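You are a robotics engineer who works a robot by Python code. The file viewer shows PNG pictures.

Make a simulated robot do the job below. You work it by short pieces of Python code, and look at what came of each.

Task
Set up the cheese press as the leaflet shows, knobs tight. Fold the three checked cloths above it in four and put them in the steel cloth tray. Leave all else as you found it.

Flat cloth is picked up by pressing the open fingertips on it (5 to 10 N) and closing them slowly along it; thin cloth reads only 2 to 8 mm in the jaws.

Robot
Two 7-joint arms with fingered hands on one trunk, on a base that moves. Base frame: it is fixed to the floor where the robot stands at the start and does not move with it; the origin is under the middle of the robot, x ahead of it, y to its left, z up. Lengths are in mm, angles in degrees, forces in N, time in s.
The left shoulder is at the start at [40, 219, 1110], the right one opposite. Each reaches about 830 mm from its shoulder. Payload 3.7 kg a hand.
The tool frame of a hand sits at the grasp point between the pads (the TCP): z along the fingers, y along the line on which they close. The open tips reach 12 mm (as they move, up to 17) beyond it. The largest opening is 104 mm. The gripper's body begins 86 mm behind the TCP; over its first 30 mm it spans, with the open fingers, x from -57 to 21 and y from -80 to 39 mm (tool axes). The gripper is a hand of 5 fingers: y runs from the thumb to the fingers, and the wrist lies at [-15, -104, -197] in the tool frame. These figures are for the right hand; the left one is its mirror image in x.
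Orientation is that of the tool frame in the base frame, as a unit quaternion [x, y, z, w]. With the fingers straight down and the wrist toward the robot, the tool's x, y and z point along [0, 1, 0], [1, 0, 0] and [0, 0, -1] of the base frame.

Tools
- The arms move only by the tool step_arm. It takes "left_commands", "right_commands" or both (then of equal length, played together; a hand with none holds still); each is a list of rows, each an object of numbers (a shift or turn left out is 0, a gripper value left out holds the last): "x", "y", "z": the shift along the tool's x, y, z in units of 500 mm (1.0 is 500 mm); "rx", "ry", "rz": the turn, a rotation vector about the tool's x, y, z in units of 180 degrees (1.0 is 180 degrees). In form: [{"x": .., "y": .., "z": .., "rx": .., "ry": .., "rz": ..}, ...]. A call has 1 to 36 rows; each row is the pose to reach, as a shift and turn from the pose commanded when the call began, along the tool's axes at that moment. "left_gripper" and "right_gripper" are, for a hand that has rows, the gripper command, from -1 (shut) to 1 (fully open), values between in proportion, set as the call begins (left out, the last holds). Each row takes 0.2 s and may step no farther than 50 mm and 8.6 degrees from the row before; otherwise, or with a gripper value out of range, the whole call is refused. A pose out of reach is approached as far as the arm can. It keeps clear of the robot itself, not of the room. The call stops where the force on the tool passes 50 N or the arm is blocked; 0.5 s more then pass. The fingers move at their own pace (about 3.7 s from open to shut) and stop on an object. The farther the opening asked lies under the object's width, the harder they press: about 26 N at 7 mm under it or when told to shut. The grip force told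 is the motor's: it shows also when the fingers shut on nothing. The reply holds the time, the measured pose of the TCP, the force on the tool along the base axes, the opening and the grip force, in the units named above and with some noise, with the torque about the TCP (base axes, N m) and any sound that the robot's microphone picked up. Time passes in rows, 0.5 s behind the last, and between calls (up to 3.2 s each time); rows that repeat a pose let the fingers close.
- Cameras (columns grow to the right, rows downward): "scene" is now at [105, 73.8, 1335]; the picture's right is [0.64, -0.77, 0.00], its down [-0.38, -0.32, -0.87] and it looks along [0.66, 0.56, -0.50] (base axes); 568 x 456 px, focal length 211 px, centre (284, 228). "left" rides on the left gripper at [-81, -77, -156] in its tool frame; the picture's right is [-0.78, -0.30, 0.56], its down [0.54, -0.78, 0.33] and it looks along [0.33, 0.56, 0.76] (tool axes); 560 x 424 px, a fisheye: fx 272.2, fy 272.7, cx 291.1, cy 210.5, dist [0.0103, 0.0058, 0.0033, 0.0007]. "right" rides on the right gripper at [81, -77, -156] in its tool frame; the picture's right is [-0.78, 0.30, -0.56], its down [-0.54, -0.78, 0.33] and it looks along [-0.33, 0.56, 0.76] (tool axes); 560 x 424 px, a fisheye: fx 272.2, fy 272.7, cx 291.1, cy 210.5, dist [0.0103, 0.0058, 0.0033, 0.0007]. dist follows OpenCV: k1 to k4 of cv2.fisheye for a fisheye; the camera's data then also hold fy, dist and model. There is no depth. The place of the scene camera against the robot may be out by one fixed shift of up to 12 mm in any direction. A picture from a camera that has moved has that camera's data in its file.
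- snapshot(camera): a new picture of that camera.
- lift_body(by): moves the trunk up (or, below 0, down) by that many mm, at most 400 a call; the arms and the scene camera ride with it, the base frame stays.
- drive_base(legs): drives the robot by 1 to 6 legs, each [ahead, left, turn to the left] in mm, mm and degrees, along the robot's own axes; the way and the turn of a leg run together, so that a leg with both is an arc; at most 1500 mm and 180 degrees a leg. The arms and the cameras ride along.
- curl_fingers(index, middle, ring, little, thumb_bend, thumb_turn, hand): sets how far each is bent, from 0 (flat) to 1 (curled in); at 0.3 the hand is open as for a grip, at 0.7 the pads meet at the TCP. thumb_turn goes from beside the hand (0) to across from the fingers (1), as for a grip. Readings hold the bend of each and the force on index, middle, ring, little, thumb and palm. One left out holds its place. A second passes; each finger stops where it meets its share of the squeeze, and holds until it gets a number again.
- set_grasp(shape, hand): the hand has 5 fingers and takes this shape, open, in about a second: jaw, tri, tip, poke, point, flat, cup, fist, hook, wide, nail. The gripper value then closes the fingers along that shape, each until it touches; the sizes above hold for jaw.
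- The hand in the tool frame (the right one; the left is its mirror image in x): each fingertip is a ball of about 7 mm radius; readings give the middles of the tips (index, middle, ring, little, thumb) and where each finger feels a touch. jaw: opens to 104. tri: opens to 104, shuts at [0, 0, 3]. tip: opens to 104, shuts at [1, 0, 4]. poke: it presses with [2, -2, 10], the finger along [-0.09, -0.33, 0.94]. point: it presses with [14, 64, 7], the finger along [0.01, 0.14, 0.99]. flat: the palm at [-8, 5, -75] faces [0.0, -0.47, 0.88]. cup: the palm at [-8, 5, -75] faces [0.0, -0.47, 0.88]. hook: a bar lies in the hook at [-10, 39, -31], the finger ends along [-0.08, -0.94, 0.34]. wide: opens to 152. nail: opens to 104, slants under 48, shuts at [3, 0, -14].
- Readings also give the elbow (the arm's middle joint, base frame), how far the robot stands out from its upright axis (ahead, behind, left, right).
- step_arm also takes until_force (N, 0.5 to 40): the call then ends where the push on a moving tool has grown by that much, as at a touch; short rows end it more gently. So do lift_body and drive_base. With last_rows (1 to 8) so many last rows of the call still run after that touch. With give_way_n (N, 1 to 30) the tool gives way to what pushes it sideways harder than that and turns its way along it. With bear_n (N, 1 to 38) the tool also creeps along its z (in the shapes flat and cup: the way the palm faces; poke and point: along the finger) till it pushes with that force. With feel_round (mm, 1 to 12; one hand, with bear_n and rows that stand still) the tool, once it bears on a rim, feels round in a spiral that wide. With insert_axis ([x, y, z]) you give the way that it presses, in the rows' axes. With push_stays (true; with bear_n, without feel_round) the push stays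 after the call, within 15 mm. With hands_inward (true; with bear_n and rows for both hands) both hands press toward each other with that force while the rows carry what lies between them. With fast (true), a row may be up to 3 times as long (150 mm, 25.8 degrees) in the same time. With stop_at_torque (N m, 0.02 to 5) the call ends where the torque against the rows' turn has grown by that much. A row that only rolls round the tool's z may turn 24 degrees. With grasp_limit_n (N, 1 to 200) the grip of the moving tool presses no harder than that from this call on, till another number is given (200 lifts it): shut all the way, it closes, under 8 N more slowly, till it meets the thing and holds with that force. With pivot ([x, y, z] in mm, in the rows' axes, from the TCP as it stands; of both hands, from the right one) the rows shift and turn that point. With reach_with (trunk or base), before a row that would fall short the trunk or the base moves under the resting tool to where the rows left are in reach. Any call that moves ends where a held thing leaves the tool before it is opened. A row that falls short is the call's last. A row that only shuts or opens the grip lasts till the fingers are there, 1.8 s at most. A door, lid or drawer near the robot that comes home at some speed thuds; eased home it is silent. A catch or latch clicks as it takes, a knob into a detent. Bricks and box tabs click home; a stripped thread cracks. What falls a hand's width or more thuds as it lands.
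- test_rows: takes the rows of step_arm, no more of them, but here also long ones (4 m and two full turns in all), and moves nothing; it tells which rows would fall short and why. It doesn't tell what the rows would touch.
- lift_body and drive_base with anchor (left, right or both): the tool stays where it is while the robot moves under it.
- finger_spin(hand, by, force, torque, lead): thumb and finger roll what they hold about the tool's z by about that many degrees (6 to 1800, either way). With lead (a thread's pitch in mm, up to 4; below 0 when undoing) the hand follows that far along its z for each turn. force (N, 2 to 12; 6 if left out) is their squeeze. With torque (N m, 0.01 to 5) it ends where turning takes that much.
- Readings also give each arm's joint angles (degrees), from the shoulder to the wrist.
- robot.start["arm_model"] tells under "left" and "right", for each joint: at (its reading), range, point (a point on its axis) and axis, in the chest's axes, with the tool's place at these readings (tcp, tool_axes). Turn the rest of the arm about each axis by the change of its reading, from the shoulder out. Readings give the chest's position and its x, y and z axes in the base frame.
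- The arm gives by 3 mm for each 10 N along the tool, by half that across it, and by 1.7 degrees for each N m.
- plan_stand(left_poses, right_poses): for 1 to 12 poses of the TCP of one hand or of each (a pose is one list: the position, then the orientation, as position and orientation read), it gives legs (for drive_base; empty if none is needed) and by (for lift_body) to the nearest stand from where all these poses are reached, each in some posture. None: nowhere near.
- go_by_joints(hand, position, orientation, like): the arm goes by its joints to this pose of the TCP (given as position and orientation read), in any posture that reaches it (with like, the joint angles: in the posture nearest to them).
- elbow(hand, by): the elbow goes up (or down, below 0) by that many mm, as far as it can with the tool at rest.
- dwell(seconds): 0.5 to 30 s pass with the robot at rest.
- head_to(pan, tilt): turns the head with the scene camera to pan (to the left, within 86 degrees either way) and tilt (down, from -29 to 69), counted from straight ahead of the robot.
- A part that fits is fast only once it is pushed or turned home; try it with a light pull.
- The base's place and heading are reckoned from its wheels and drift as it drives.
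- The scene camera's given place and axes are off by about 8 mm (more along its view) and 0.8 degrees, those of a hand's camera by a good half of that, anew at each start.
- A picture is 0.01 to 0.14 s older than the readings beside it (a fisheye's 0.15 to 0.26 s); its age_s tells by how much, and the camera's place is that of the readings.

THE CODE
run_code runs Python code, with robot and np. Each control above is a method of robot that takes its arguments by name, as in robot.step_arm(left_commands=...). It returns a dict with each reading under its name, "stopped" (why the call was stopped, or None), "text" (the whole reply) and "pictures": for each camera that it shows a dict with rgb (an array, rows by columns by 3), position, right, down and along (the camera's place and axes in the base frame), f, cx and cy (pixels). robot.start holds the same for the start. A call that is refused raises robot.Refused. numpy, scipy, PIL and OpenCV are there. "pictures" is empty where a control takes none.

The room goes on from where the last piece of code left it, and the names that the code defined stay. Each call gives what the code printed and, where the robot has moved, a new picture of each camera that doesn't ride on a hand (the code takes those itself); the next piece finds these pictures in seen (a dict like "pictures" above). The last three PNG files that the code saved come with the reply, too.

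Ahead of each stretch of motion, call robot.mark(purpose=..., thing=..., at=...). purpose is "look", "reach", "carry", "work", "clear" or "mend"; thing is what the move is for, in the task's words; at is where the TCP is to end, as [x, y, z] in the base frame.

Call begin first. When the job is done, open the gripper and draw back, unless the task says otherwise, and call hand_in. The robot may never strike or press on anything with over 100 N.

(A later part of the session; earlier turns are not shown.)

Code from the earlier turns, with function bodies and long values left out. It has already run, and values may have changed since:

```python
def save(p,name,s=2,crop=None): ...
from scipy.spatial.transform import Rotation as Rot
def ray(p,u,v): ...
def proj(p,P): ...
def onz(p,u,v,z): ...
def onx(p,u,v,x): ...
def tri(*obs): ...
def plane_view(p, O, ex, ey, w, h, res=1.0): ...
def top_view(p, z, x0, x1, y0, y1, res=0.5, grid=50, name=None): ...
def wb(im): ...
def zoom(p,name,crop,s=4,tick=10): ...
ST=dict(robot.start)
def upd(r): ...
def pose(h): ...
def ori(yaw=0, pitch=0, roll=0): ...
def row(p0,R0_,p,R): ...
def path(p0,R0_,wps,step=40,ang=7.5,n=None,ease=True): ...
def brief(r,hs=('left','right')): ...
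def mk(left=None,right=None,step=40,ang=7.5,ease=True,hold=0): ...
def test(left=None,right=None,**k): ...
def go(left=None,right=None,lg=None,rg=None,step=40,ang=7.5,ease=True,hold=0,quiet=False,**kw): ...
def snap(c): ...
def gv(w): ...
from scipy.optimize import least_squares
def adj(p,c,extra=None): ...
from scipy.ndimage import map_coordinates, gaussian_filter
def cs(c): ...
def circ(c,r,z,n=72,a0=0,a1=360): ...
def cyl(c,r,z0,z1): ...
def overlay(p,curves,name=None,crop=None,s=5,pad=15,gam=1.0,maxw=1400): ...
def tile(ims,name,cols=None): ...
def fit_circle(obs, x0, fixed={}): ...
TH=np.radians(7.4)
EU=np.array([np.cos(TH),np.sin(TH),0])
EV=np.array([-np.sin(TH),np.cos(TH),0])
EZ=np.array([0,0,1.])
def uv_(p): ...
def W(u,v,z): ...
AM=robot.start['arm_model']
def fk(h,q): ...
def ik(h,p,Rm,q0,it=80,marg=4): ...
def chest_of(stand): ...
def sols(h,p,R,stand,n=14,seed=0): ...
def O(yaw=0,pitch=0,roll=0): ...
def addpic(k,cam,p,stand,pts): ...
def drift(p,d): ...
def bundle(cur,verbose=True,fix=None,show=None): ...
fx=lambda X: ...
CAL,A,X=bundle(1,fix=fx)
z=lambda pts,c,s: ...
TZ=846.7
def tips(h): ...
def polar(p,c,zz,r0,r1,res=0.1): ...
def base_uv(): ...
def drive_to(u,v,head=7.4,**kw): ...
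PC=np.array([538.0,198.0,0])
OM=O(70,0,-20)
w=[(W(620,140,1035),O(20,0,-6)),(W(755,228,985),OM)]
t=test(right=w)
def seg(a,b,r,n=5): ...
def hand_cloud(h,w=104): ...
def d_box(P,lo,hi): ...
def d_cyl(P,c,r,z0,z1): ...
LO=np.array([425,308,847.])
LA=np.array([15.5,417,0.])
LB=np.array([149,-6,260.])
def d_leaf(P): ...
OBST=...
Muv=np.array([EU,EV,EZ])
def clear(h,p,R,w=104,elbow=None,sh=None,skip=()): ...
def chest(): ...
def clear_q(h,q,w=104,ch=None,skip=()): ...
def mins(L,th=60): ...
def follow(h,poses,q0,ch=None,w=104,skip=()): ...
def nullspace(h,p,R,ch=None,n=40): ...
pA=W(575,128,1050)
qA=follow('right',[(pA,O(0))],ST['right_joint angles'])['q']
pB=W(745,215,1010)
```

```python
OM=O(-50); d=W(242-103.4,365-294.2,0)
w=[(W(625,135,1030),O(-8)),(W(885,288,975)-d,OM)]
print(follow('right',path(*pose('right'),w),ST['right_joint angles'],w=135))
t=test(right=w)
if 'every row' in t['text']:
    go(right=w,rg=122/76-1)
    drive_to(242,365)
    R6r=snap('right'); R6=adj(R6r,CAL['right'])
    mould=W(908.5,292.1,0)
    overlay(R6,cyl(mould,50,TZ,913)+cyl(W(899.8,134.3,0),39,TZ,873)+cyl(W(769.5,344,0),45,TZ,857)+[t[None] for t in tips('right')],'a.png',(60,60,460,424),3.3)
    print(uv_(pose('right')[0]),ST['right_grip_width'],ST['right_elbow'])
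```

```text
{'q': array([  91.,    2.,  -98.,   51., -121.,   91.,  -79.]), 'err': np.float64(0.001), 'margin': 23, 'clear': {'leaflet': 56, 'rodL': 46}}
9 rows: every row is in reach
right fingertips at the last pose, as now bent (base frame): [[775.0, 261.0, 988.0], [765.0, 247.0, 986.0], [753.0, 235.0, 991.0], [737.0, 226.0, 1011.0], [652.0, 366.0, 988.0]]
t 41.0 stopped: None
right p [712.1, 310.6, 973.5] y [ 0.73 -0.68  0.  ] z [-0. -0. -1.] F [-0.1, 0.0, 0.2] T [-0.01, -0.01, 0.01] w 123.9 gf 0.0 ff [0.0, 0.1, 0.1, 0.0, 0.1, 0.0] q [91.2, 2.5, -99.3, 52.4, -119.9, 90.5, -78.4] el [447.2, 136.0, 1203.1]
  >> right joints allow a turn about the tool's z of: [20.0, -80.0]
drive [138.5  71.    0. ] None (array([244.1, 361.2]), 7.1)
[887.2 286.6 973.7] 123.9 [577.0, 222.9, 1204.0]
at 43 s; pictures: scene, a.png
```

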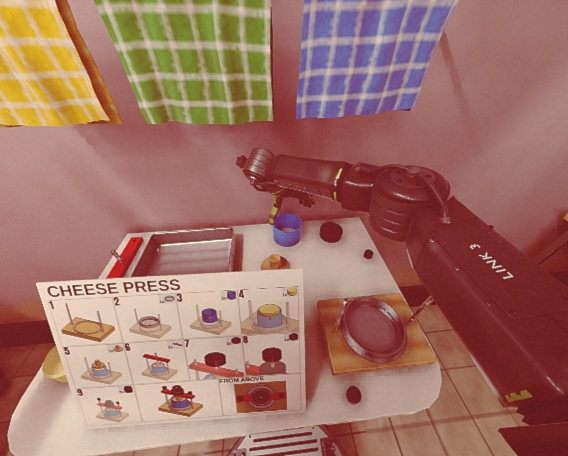

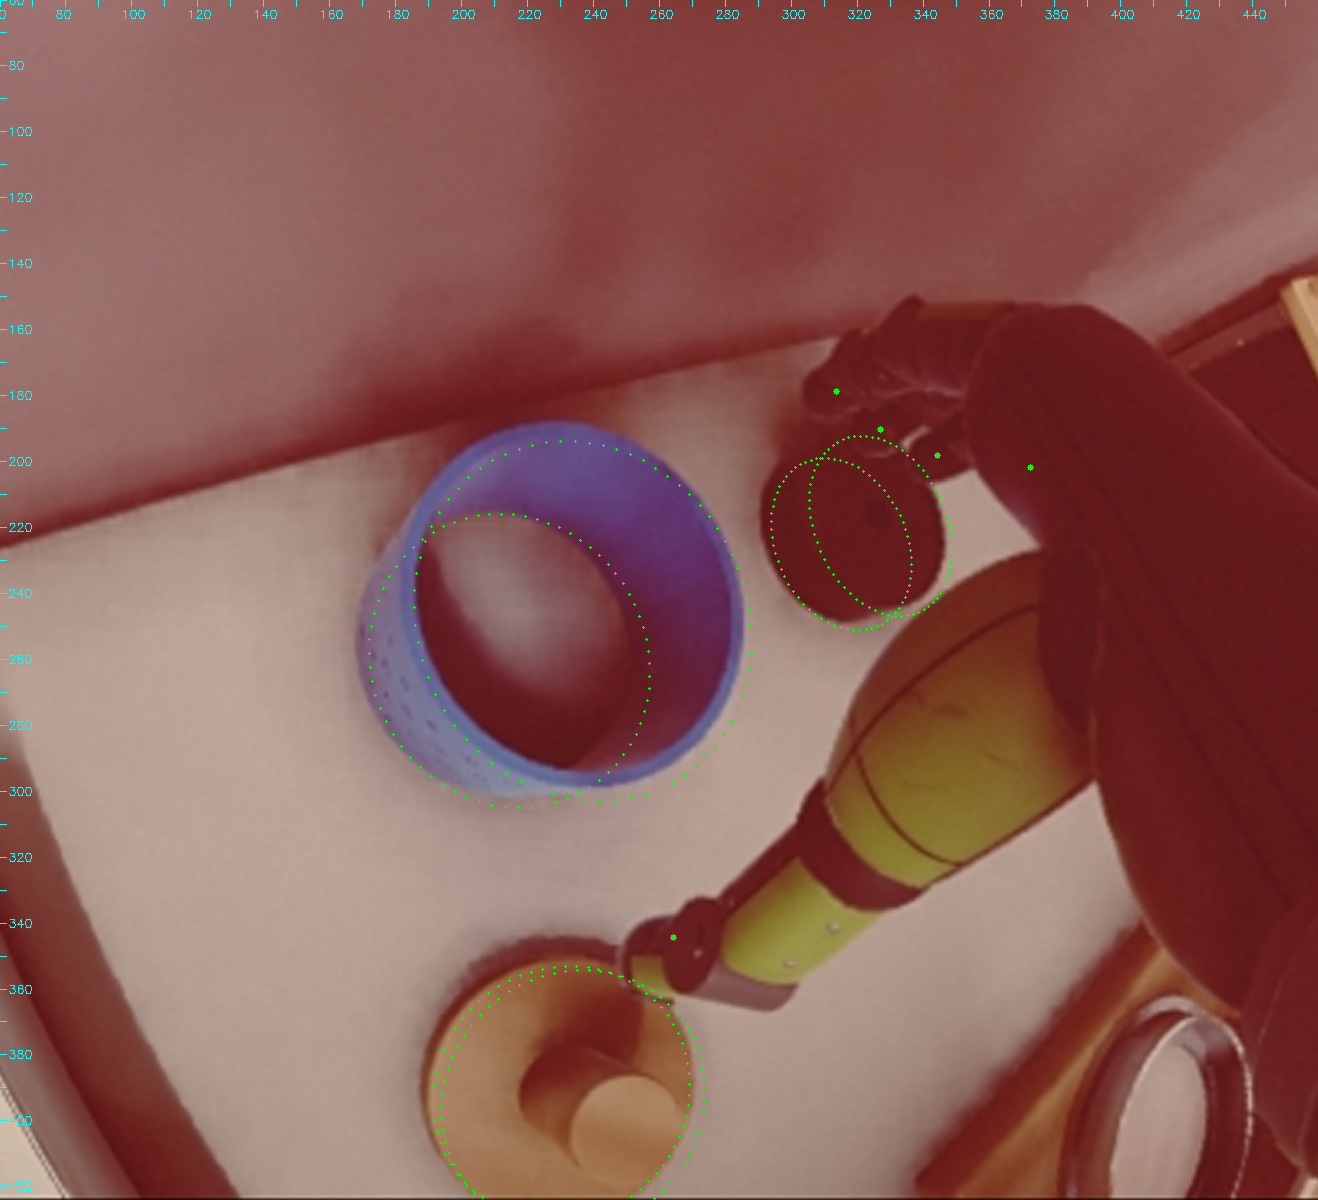

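```python
def zz(pts,c,s): return [(c[0]+a/s,c[1]+b/s) for a,b in pts]
def edge_pts(p,c,r,z_,f,a0=0,a1=360,n=60,dr=6,sign=0,sm=0.7):
    # radial edge search about a circle; f maps rgb -> scalar
    im=gaussian_filter(f(np.asarray(p['rgb']).astype(float)),sm); out=[]
    for a in np.radians(np.linspace(a0,a1,n,endpoint=False))+TH:
        rr=np.arange(r-dr,r+dr,0.1); P=np.stack([c[0]+rr*np.cos(a),c[1]+rr*np.sin(a),np.full(len(rr),z_)],1); uv=proj(p,P)
        if uv[:,0].min()<1 or uv[:,0].max()>im.shape[1]-2 or uv[:,1].min()<1 or uv[:,1].max()>im.shape[0]-2: continue
        v=map_coordinates(im,[uv[:,1],uv[:,0]],order=3); g=np.gradient(v); g=np.abs(g) if sign==0 else g*sign
        i=int(np.argmax(g))
        if 0<i<len(rr)-1: out.append(uv[i])
    return np.array(out)
def circle_on(p,pts,z_,r=None):
    P=np.array([onz(p,u,v,z_)[:2] for u,v in pts])
    if r is None: s=least_squares(lambda x:np.linalg.norm(P-x[:2],axis=1)-x[2],[*P.mean(0),30],loss='cauchy',f_scale=0.5); x=s.x
    else: s=least_squares(lambda x:np.linalg.norm(P-x[:2],axis=1)-r,P.mean(0),loss='cauchy',f_scale=0.5); x=np.array([*s.x,r])
    return x,float(np.median(np.abs(s.fun)))
blue=lambda im:im[...,2]-im[...,0]
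pts=zz([(555,421),(745,620),(595,788),(400,575),(440,470),(680,470),(715,725),(465,725)],(60,60),3.3)
for z_ in (909,913,917):
    x,e=circle_on(R6,pts,z_); print(z_,uv_(x[:2]),x[2].round(1),round(e,2))
for z_ in (843,847,851):
    x,e=circle_on(R6,zz([(356,630),(400,742),(490,797),(375,565)],(60,60),3.3),z_,50); print(z_,uv_(x[:2]),round(e,2))
print([uv_(onz(R6,u,v,TZ)) for u,v in zz([(0,548),(380,440),(850,338)],(60,60),3.3)])
```

```text
909 [914.5 290.5   0. ] 52.2 0.35
913 [914.2 292.6   0. ] 51.2 0.35
917 [913.9 294.6   0. ] 50.3 0.34
843 [910.  349.6   0. ] 11.13
847 [909.7 351.6   0. ] 11.03
851 [909.5 353.6   0. ] 10.93
[array([993.5, 441. , 846.7]), array([993.2, 309.7, 846.7]), array([989.8,  74.2, 846.7])]
at 43 s; pictures: none, as the robot has not moved
```

```python
pg=W(914,293,0)+2.5*OM.apply([1,0,0]); pg[2]=891
w=[(pg+[0,0,45],OM),(pg,OM)]
t=test(right=w)
if 'every row' in t['text']:
    go(right=w[:1],quiet=True); r=go(right=w[1:],step=12,until_force=4)
    if not r['stopped']:
        r=go(right=[(pg,OM)],rg=90/76-1,hold=5,grasp_limit_n=14)
        print(ST['right_fingertips'],ST.get('right_touch'))
    R7=cs('right'); overlay(R7,cyl(W(914,293,0),51,TZ,914)+[t[None] for t in tips('right')],'a.png',(170,100,440,400),4)
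```

```text
4 rows: every row is in reach
right fingertips at the last pose, as now bent (base frame): [[923.0, 369.0, 895.0], [913.0, 356.0, 893.0], [902.0, 343.0, 897.0], [889.0, 333.0, 917.0], [820.0, 456.0, 895.0]]
t 47.0 stopped: None
right p [870.7, 410.0, 891.4] y [ 0.74 -0.67 -0.  ] z [-0.  0. -1.] F [-0.2, -0.1, 0.3] T [0.02, -0.02, 0.02] w 123.9 gf 0.0 ff [0.0, 0.1, 0.1, 0.0, 0.0, 0.1] q [80.9, -9.0, -98.7, 26.3, -125.1, 78.0, -86.8] el [558.1, 284.8, 1146.9]
  >> right joints allow a turn about the tool's z of: [0.0, -80.0]
t 48.8 stopped: None
right p [869.9, 411.2, 894.7] y [ 0.73 -0.68 -0.01] z [-0.01  0.01 -1.  ] F [-1.5, 0.8, 6.7] T [0.26, 0.29, 0.01] w 101.5 gf 4.5 ff [11.2, 2.1, 1.9, 0.1, 20.5, 0.0] q [81.1, -9.6, -98.4, 25.2, -124.6, 78.2, -87.3] el [557.0, 288.0, 1149.0]
  >> right joints allow a turn about the tool's z of: [0.0, -80.0]
[[5.6, 56.2, 2.9], [-11.1, 54.7, 3.7], [-27.8, 51.5, 0.7], [-42.1, 47.4, -13.8], [-0.5, -61.6, 1.2]] [[5.8, 46.8, -15.7], [-10.7, 49.5, 3.9], [-25.2, 45.6, -0.5], None, [1.9, -50.9, -14.0]]
at 49 s; pictures: scene, a.png
```

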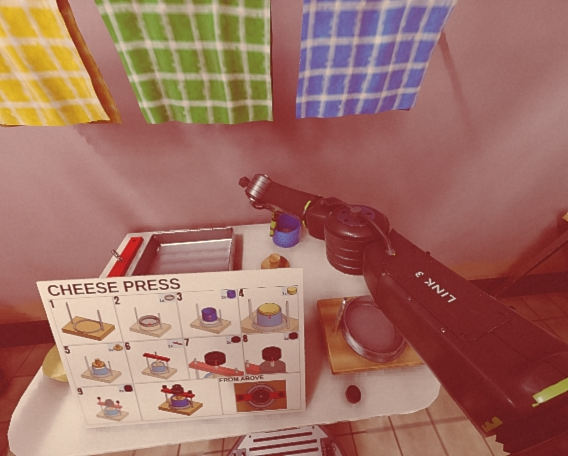

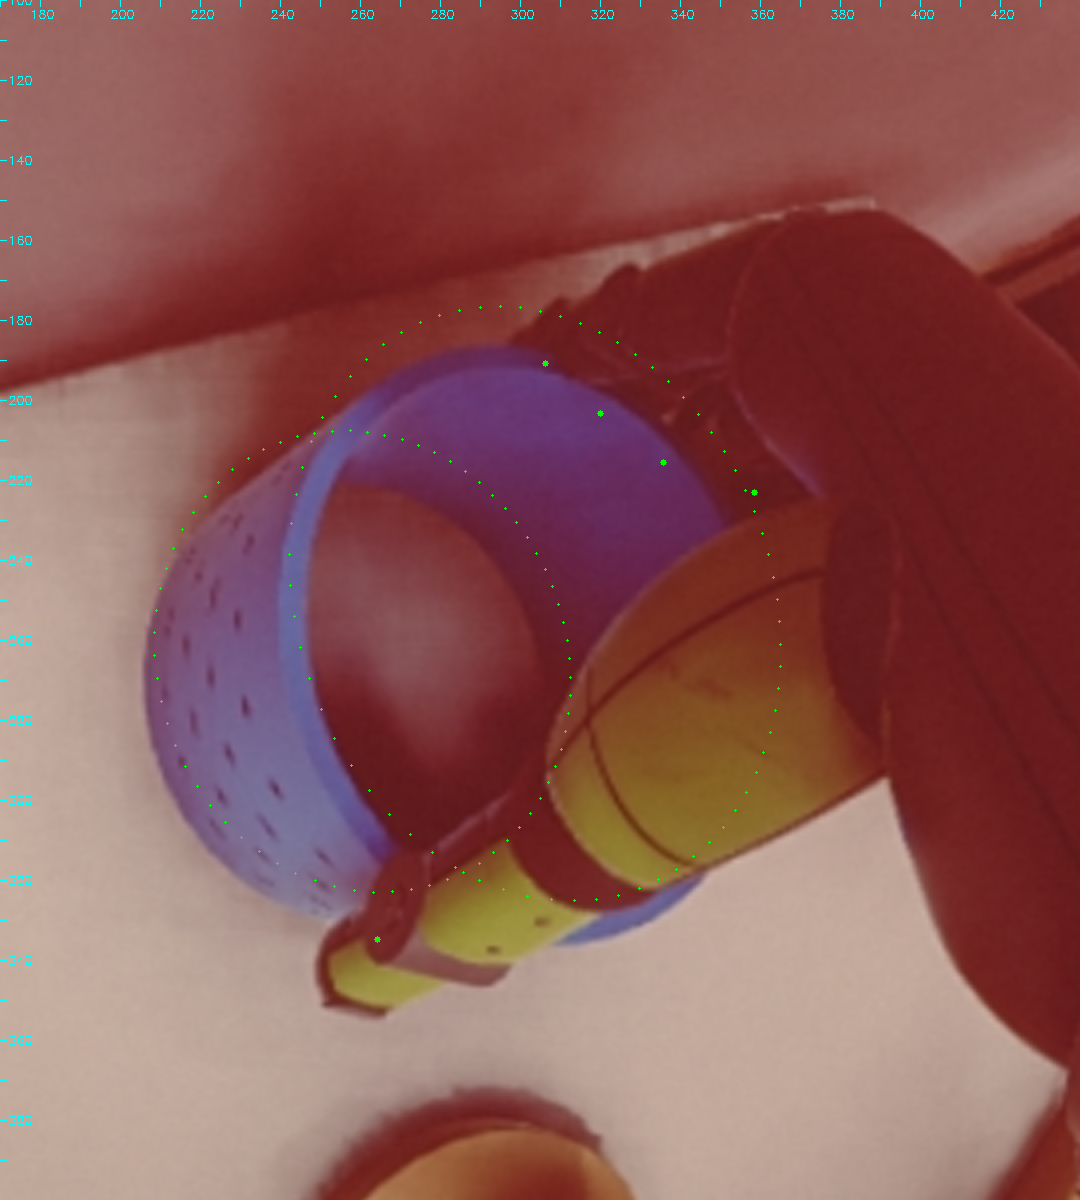

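```python
robot.mark(purpose="carry",thing="blue mould",at=[538,200,925])
p,R=pose('right')
go(right=[(p+[0,0,20],OM),(p+W(-25,-10,70),OM)],step=20)
print(ST['right_fingertips'],ST.get('right_touch'))
def held_cyl(h,c,r,z0,z1,tilt=(0,0)):
    p,R=pose(h); T=Rot.from_euler('xy',tilt,degrees=True)
    return [p+R.apply(T.apply(circ((0,0),r,z_))+[c[0],c[1],0]) for z_ in (z0,z1)]
R7=cs('right'); overlay(R7,held_cyl('right',(-2.5,-3),51,-16,50),'a.png',(170,140,400,380),4.5)
S8=cs('scene'); overlay(S8,held_cyl('right',(-2.5,-3),51,-16,50),'b.png',None,12,pad=25)
```

```text
t 50.4 stopped: None
right p [846.0, 397.3, 961.4] y [ 0.73 -0.68  0.01] z [ 0.01 -0.   -1.  ] F [0.2, -0.2, -0.9] T [0.04, 0.02, 0.01] w 100.7 gf 5.7 ff [8.0, 1.1, 1.9, 0.0, 10.5, 0.0] q [89.1, 2.7, -97.5, 52.4, -123.2, 90.1, -78.2] el [577.0, 223.2, 1190.9]
  >> right joints allow a turn about the tool's z of: [20.0, -80.0]
[[5.9, 59.9, 1.5], [-10.8, 56.0, 4.3], [-28.9, 51.4, -0.2], [-42.1, 47.4, -13.8], [-0.5, -61.6, 1.2]] [[6.1, 46.9, -16.1], [-10.8, 49.6, 4.3], [-25.1, 47.1, -0.1], None, [-0.4, -49.3, -12.7]]
at 50 s; pictures: scene, a.png, b.png
```

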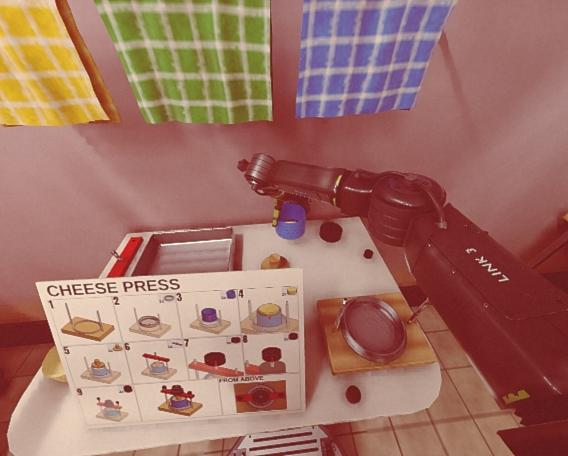

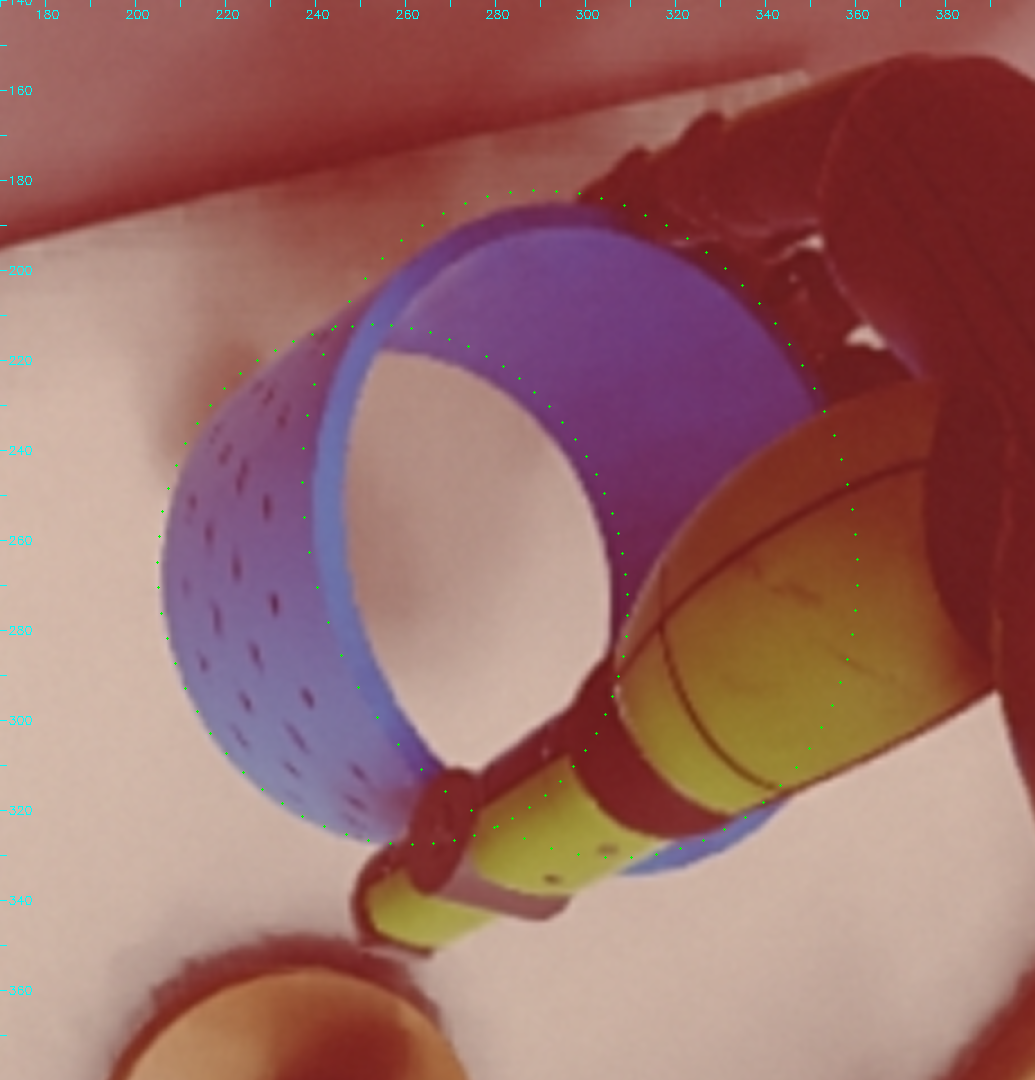

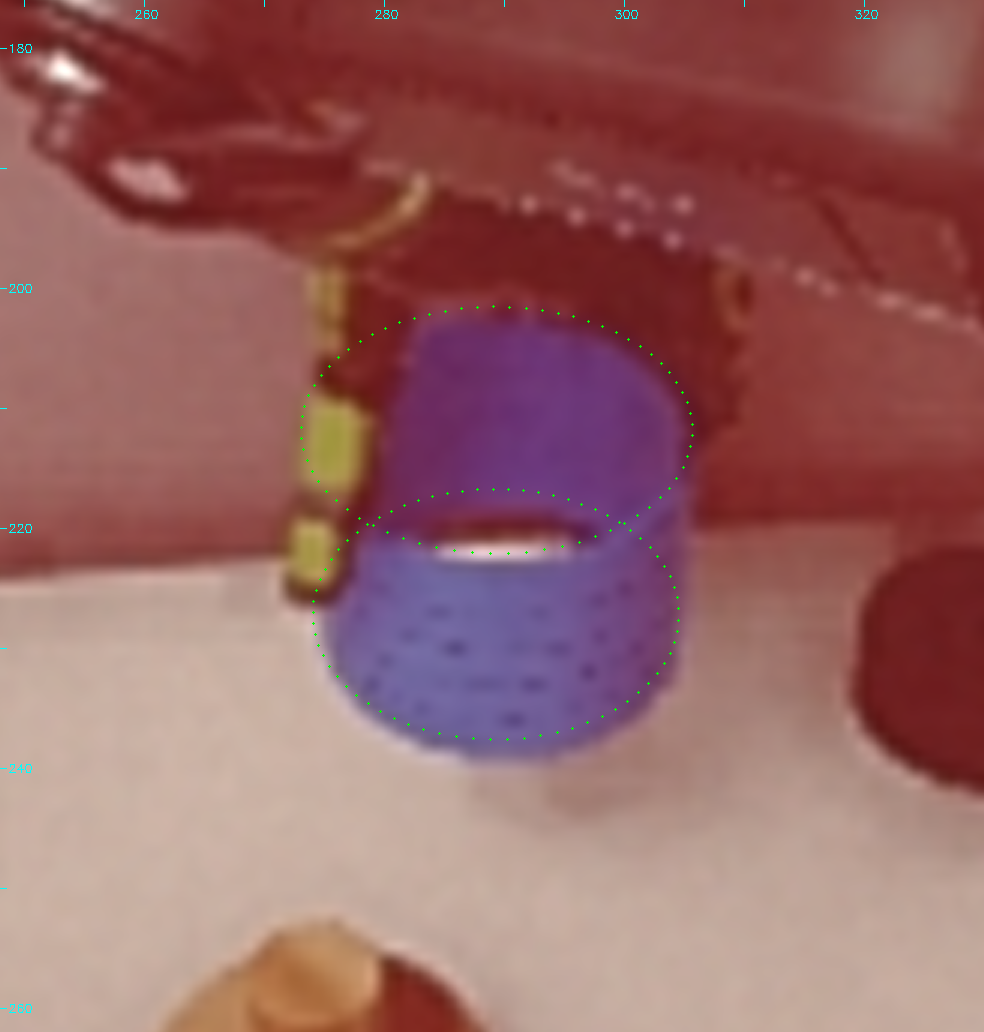

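```python
drive_to(110,292)
mo=np.array([-3.5,-4,0]); tg=PC-O(0).apply(mo)
w=[(W(675,140,975),O(-12)),(tg+[15,2,970],O(0)),(tg+[0,0,952],O(0))]
print(follow('right',path(*pose('right'),w),ST['right_joint angles']))
t=test(right=w)
if 'every row' in t['text']:
    go(right=w,step=35)
    R8r=snap('right');R8=adj(R8r,CAL['right'])
    overlay(R8,held_cyl('right',mo,51,-16,50)+[circ(PC,66,897),circ(PC,75,879),W(557.5,219,874)[None]],'a.png',(130,130,400,380),4.5)
```

```text
drive [-133.8  -69.9    0. ] None (array([113.7, 294.3]), 7.0)
{'q': array([  91.,   51., -102.,  126., -133.,   73.,  -96.]), 'err': np.float64(0.002), 'margin': 18, 'clear': {'leaflet': 53, 'rodR': 37}}
10 rows: every row is in reach
right fingertips at the last pose, as now bent (base frame): [[598.0, 216.0, 948.0], [599.0, 199.0, 947.0], [597.0, 182.0, 950.0], [595.0, 167.0, 965.0], [485.0, 195.0, 949.0]]
t 55.5 stopped: None
right p [542.6, 202.1, 951.4] y [ 0.99  0.13 -0.  ] z [-0. -0. -1.] F [-0.1, -0.1, -0.1] T [0.0, 0.03, 0.01] w 104.0 gf 13.6 ff [9.7, 4.1, 2.2, 0.0, 17.4, 0.0] q [90.8, 51.0, -101.5, 125.4, -133.0, 73.3, -97.1] el [380.0, -111.0, 1197.9]
  >> right joints allow a turn about the tool's z of: [300.0, -50.0]
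at 56 s; pictures: scene, a.png
```

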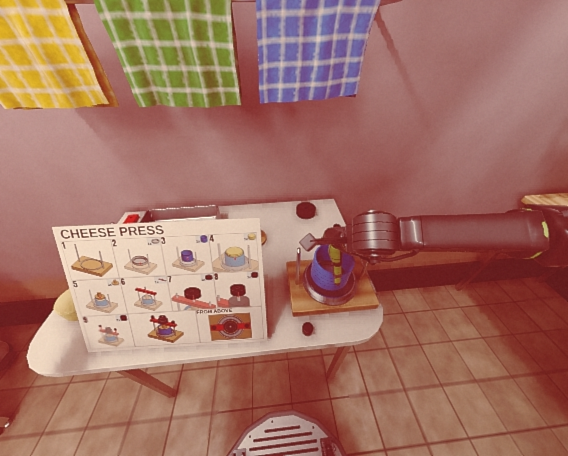

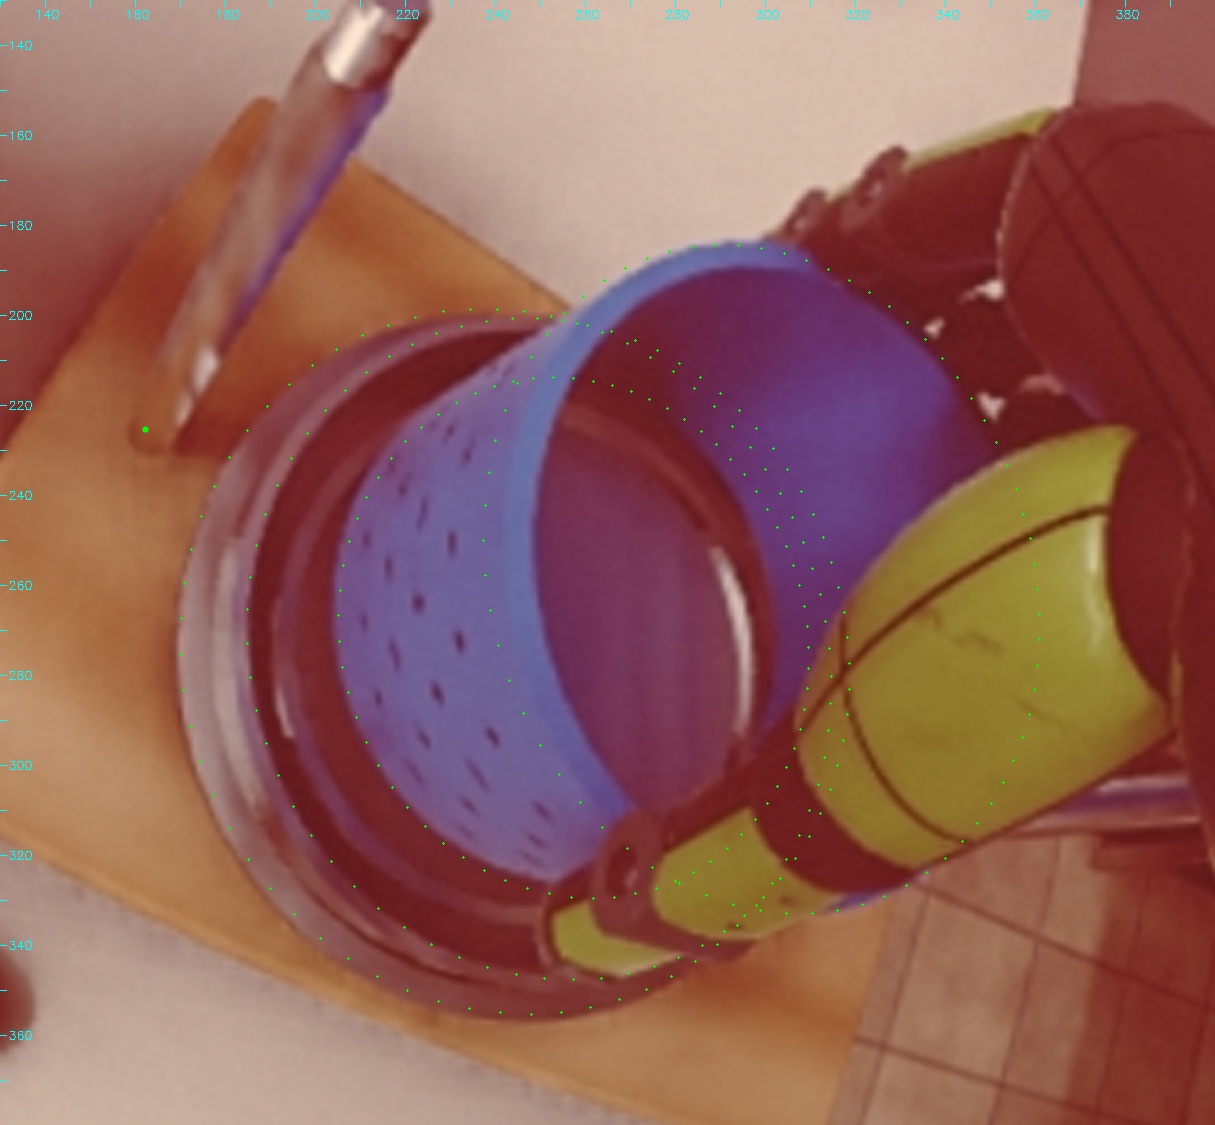

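```python
t2=tg-1.2*EU-0.8*EV
go(right=[(t2+[0,0,940],O(0)),(t2+[0,0,920],O(0))],step=4,until_force=3,ease=False)
R8=cs('right')
overlay(R8,held_cyl('right',mo,51,-16,50)+[circ(PC,66,897),circ(PC,75,879),circ(PC,51,877)],'a.png',(150,130,400,380),4.5)
```

```text
t 57.4 stopped: stopped in row 7 (right hand): the force on the tool changed by as much as was asked; the commanded pose now lies on the row's line, as far along as the tool got
right p [541.2, 201.3, 932.1] y [0.99 0.12 0.01] z [ 0.01 -0.   -1.  ] F [-0.3, 0.3, 0.2] T [-0.01, -0.03, 0.0] w 104.1 gf 13.5 ff [9.5, 4.3, 2.2, 0.0, 17.0, 0.0] q [88.0, 50.7, -102.6, 125.3, -137.4, 72.8, -94.9] el [380.0, -110.0, 1187.0]
  >> right joints allow a turn about the tool's z of: [300.0, -50.0]
  >> stopped in row 7 (right hand): the force on the tool changed by as much as was asked; the commanded pose now lies on the row's line, as far along as the tool got
at 57 s; pictures: scene, a.png
```

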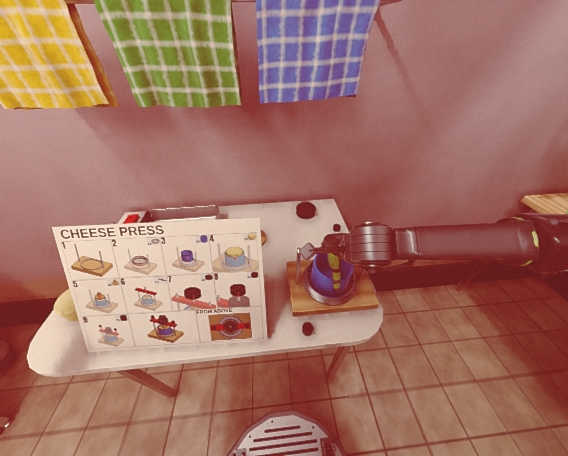

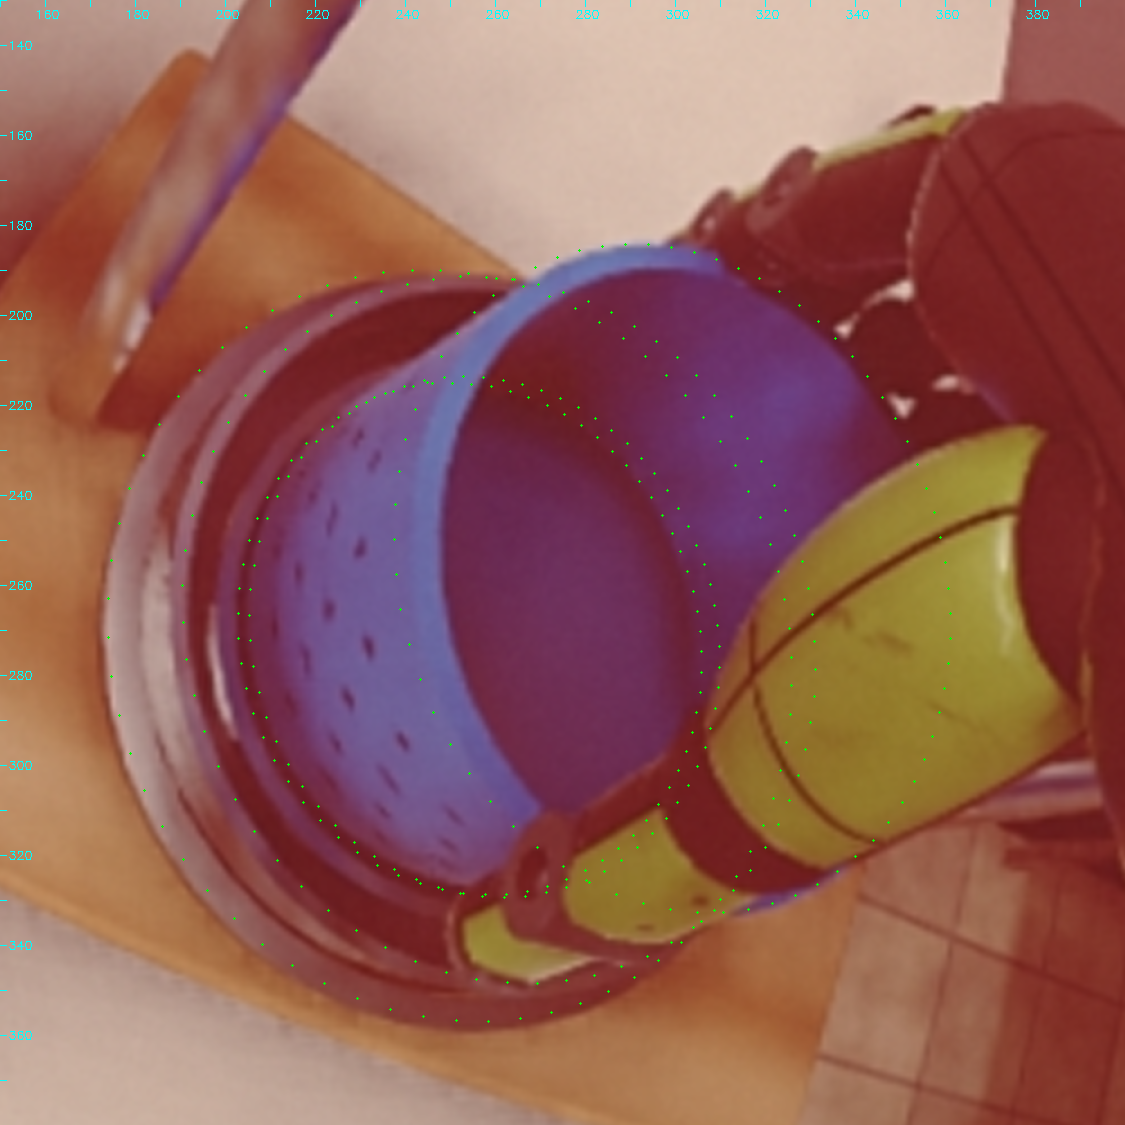

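```python
p,R=pose('right')
r=go(right=[(p,O(0))],hold=8,bear_n=5); print(ST['right_fingertips'],ST.get('right_touch'))
R8=cs('right')
overlay(R8,held_cyl('right',mo,51,-16,50)[:1]+[circ(PC,66,897),circ(PC,75,879),circ(PC,51,877)],'a.png',(150,130,400,380),4.5)
```

```text
t 59.4 stopped: None
right p [541.5, 201.3, 931.2] y [0.99 0.13 0.01] z [ 0.01  0.   -1.  ] F [-0.5, 0.1, 3.9] T [-0.01, -0.24, 0.02] w 104.3 gf 14.2 ff [9.5, 4.3, 2.7, 0.1, 16.6, 0.1] q [87.8, 51.1, -102.6, 125.1, -137.4, 71.7, -95.6] el [379.1, -112.0, 1187.2]
  >> right joints allow a turn about the tool's z of: [300.0, -50.0]
[[5.4, 58.1, 3.3], [-10.4, 54.2, 3.9], [-28.2, 51.8, 1.7], [-42.1, 47.4, -13.8], [-0.1, -58.2, 1.8]] [[6.0, 47.9, -16.9], [-11.0, 50.2, 4.2], [-24.7, 46.7, 0.6], None, [0.2, -50.9, -12.0]]
at 59 s; pictures: scene, a.png
```

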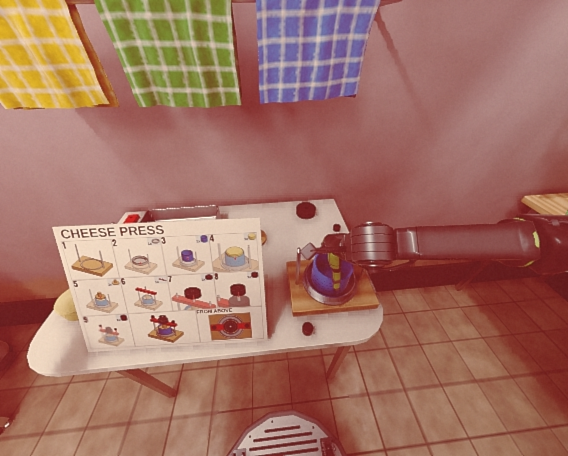

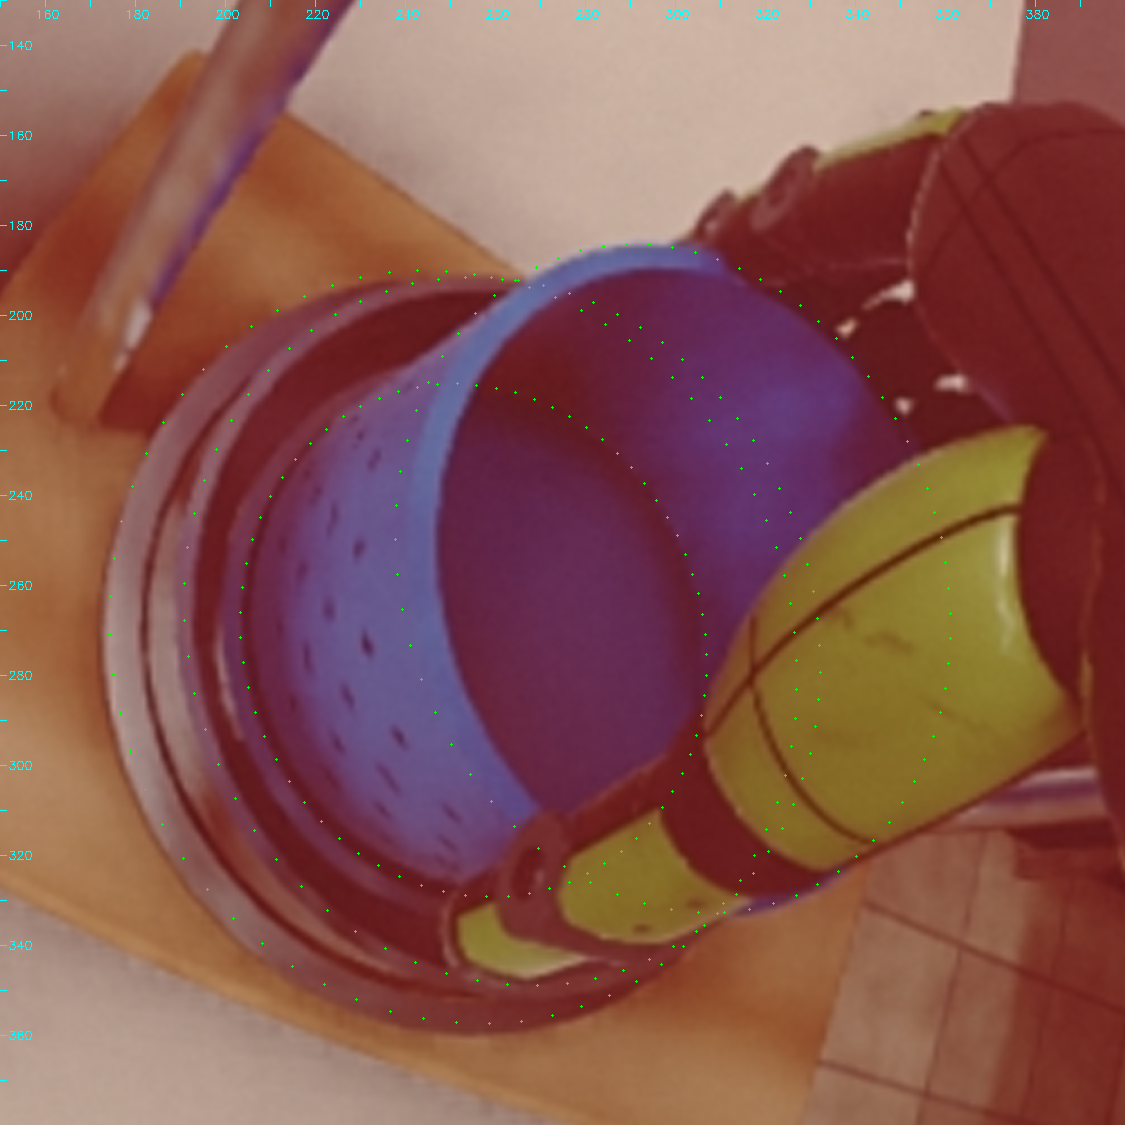

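```python
p,R=pose('right')
r=go(right=[(p-2.8*EU,O(0))],step=0.8,ease=False,hold=6,bear_n=4); print(ST['right_fingertips'],ST.get('right_touch'))
R8=cs('right')
overlay(R8,held_cyl('right',mo,51,-16,50)[:1]+[circ(PC,66,897),circ(PC,75,879),circ(PC,51,877)],'a.png',(150,130,400,380),4.5)
```

```text
t 61.6 stopped: None
right p [538.1, 200.9, 927.8] y [ 0.99  0.13 -0.01] z [-0.01 -0.01 -1.  ] F [1.0, 0.4, 2.9] T [-0.04, 0.13, 0.03] w 104.0 gf 14.2 ff [9.7, 4.2, 3.2, 0.0, 17.2, 0.0] q [87.8, 50.4, -102.7, 124.9, -136.4, 72.8, -95.4] el [381.2, -108.7, 1185.9]
  >> right joints allow a turn about the tool's z of: [300.0, -50.0]
[[6.6, 58.4, 3.1], [-10.4, 54.2, 3.9], [-27.7, 50.9, 1.1], [-42.1, 47.4, -13.8], [-0.6, -58.7, 2.2]] [[4.9, 48.1, -16.9], [-11.3, 50.7, 3.8], [-25.3, 47.0, 1.2], None, [-0.1, -50.3, -14.2]]
at 62 s; pictures: scene, a.png
```

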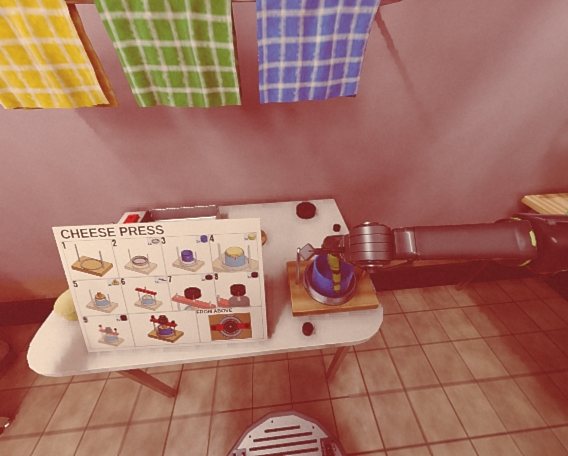

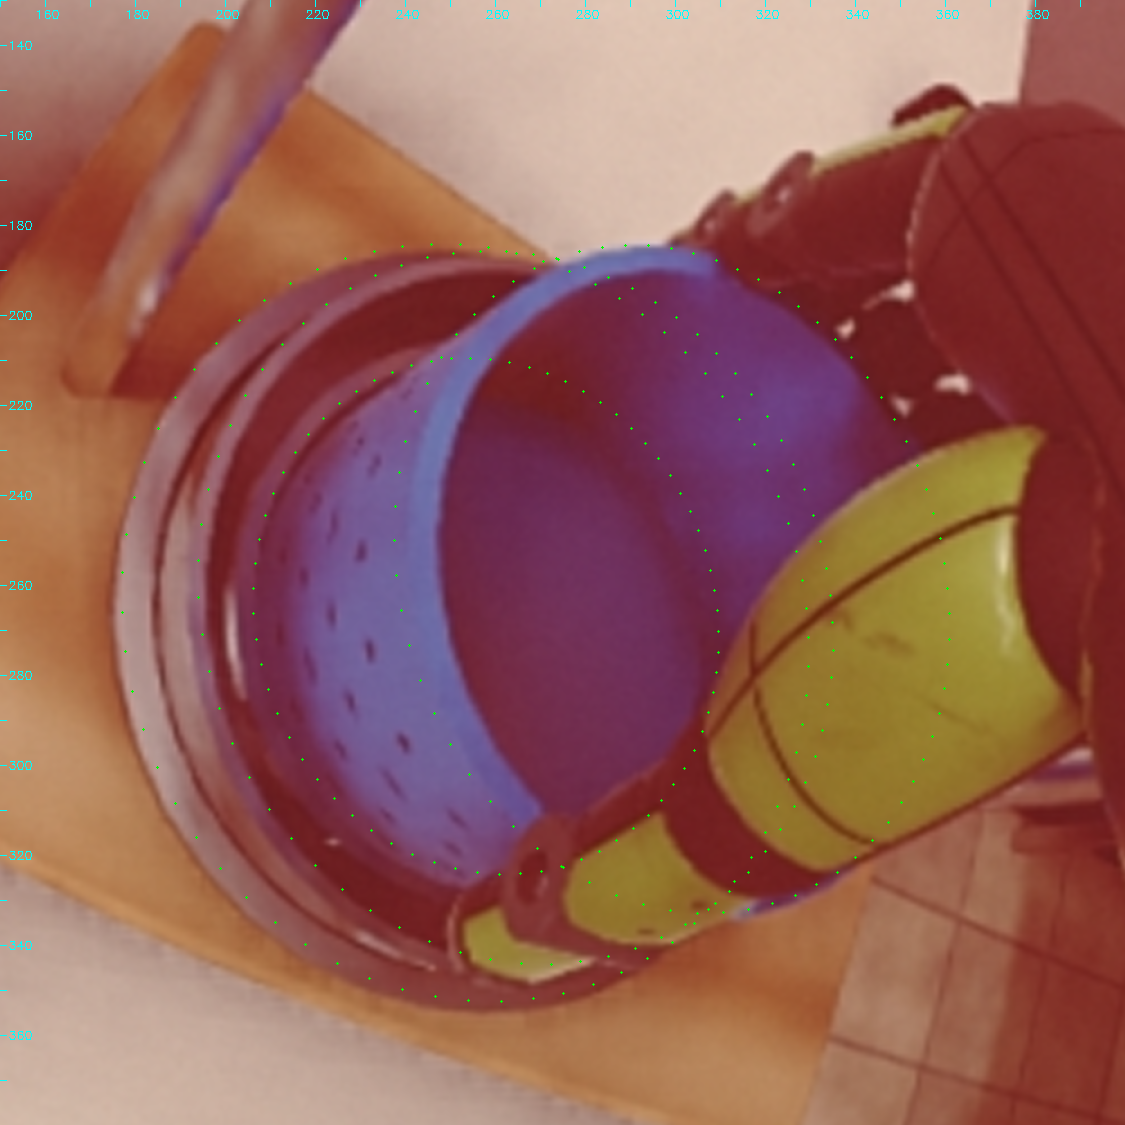

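```python
p,R=pose('right')
robot.mark(purpose="clear",thing="blue mould",at=[round(p[0]),round(p[1]),1030])
go(right=[(p+0.8*EU,O(0))],rg=122/76-1,hold=3,quiet=True)
go(right=[(p+[0,0,100],O(0))])
R9r=snap('right'); R9=adj(R9r,CAL['right'])
overlay(R9,[circ(PC,66,897),circ(PC,51,877),circ(PC,51,943)],'a.png',(130,150,340,380),5)
overlay(cs('scene'),[circ(PC,66,893),circ(PC,51,873),circ(PC,51,939)],'b.png',(275,225,385,325),10)
```

```text
t 63.7 stopped: None
right p [538.3, 201.6, 1027.7] y [0.99 0.13 0.  ] z [ 0. -0. -1.] F [-0.2, 0.1, -0.2] T [-0.01, -0.05, -0.01] w 121.8 gf 0.1 ff [0.1, 0.0, 0.1, 0.1, 0.1, 0.0] q [98.9, 52.0, -94.5, 127.1, -120.4, 79.7, -101.9] el [374.0, -115.0, 1229.9]
  >> right joints allow a turn about the tool's z of: [300.0, -40.0]
at 64 s; pictures: scene, a.png, b.png
```

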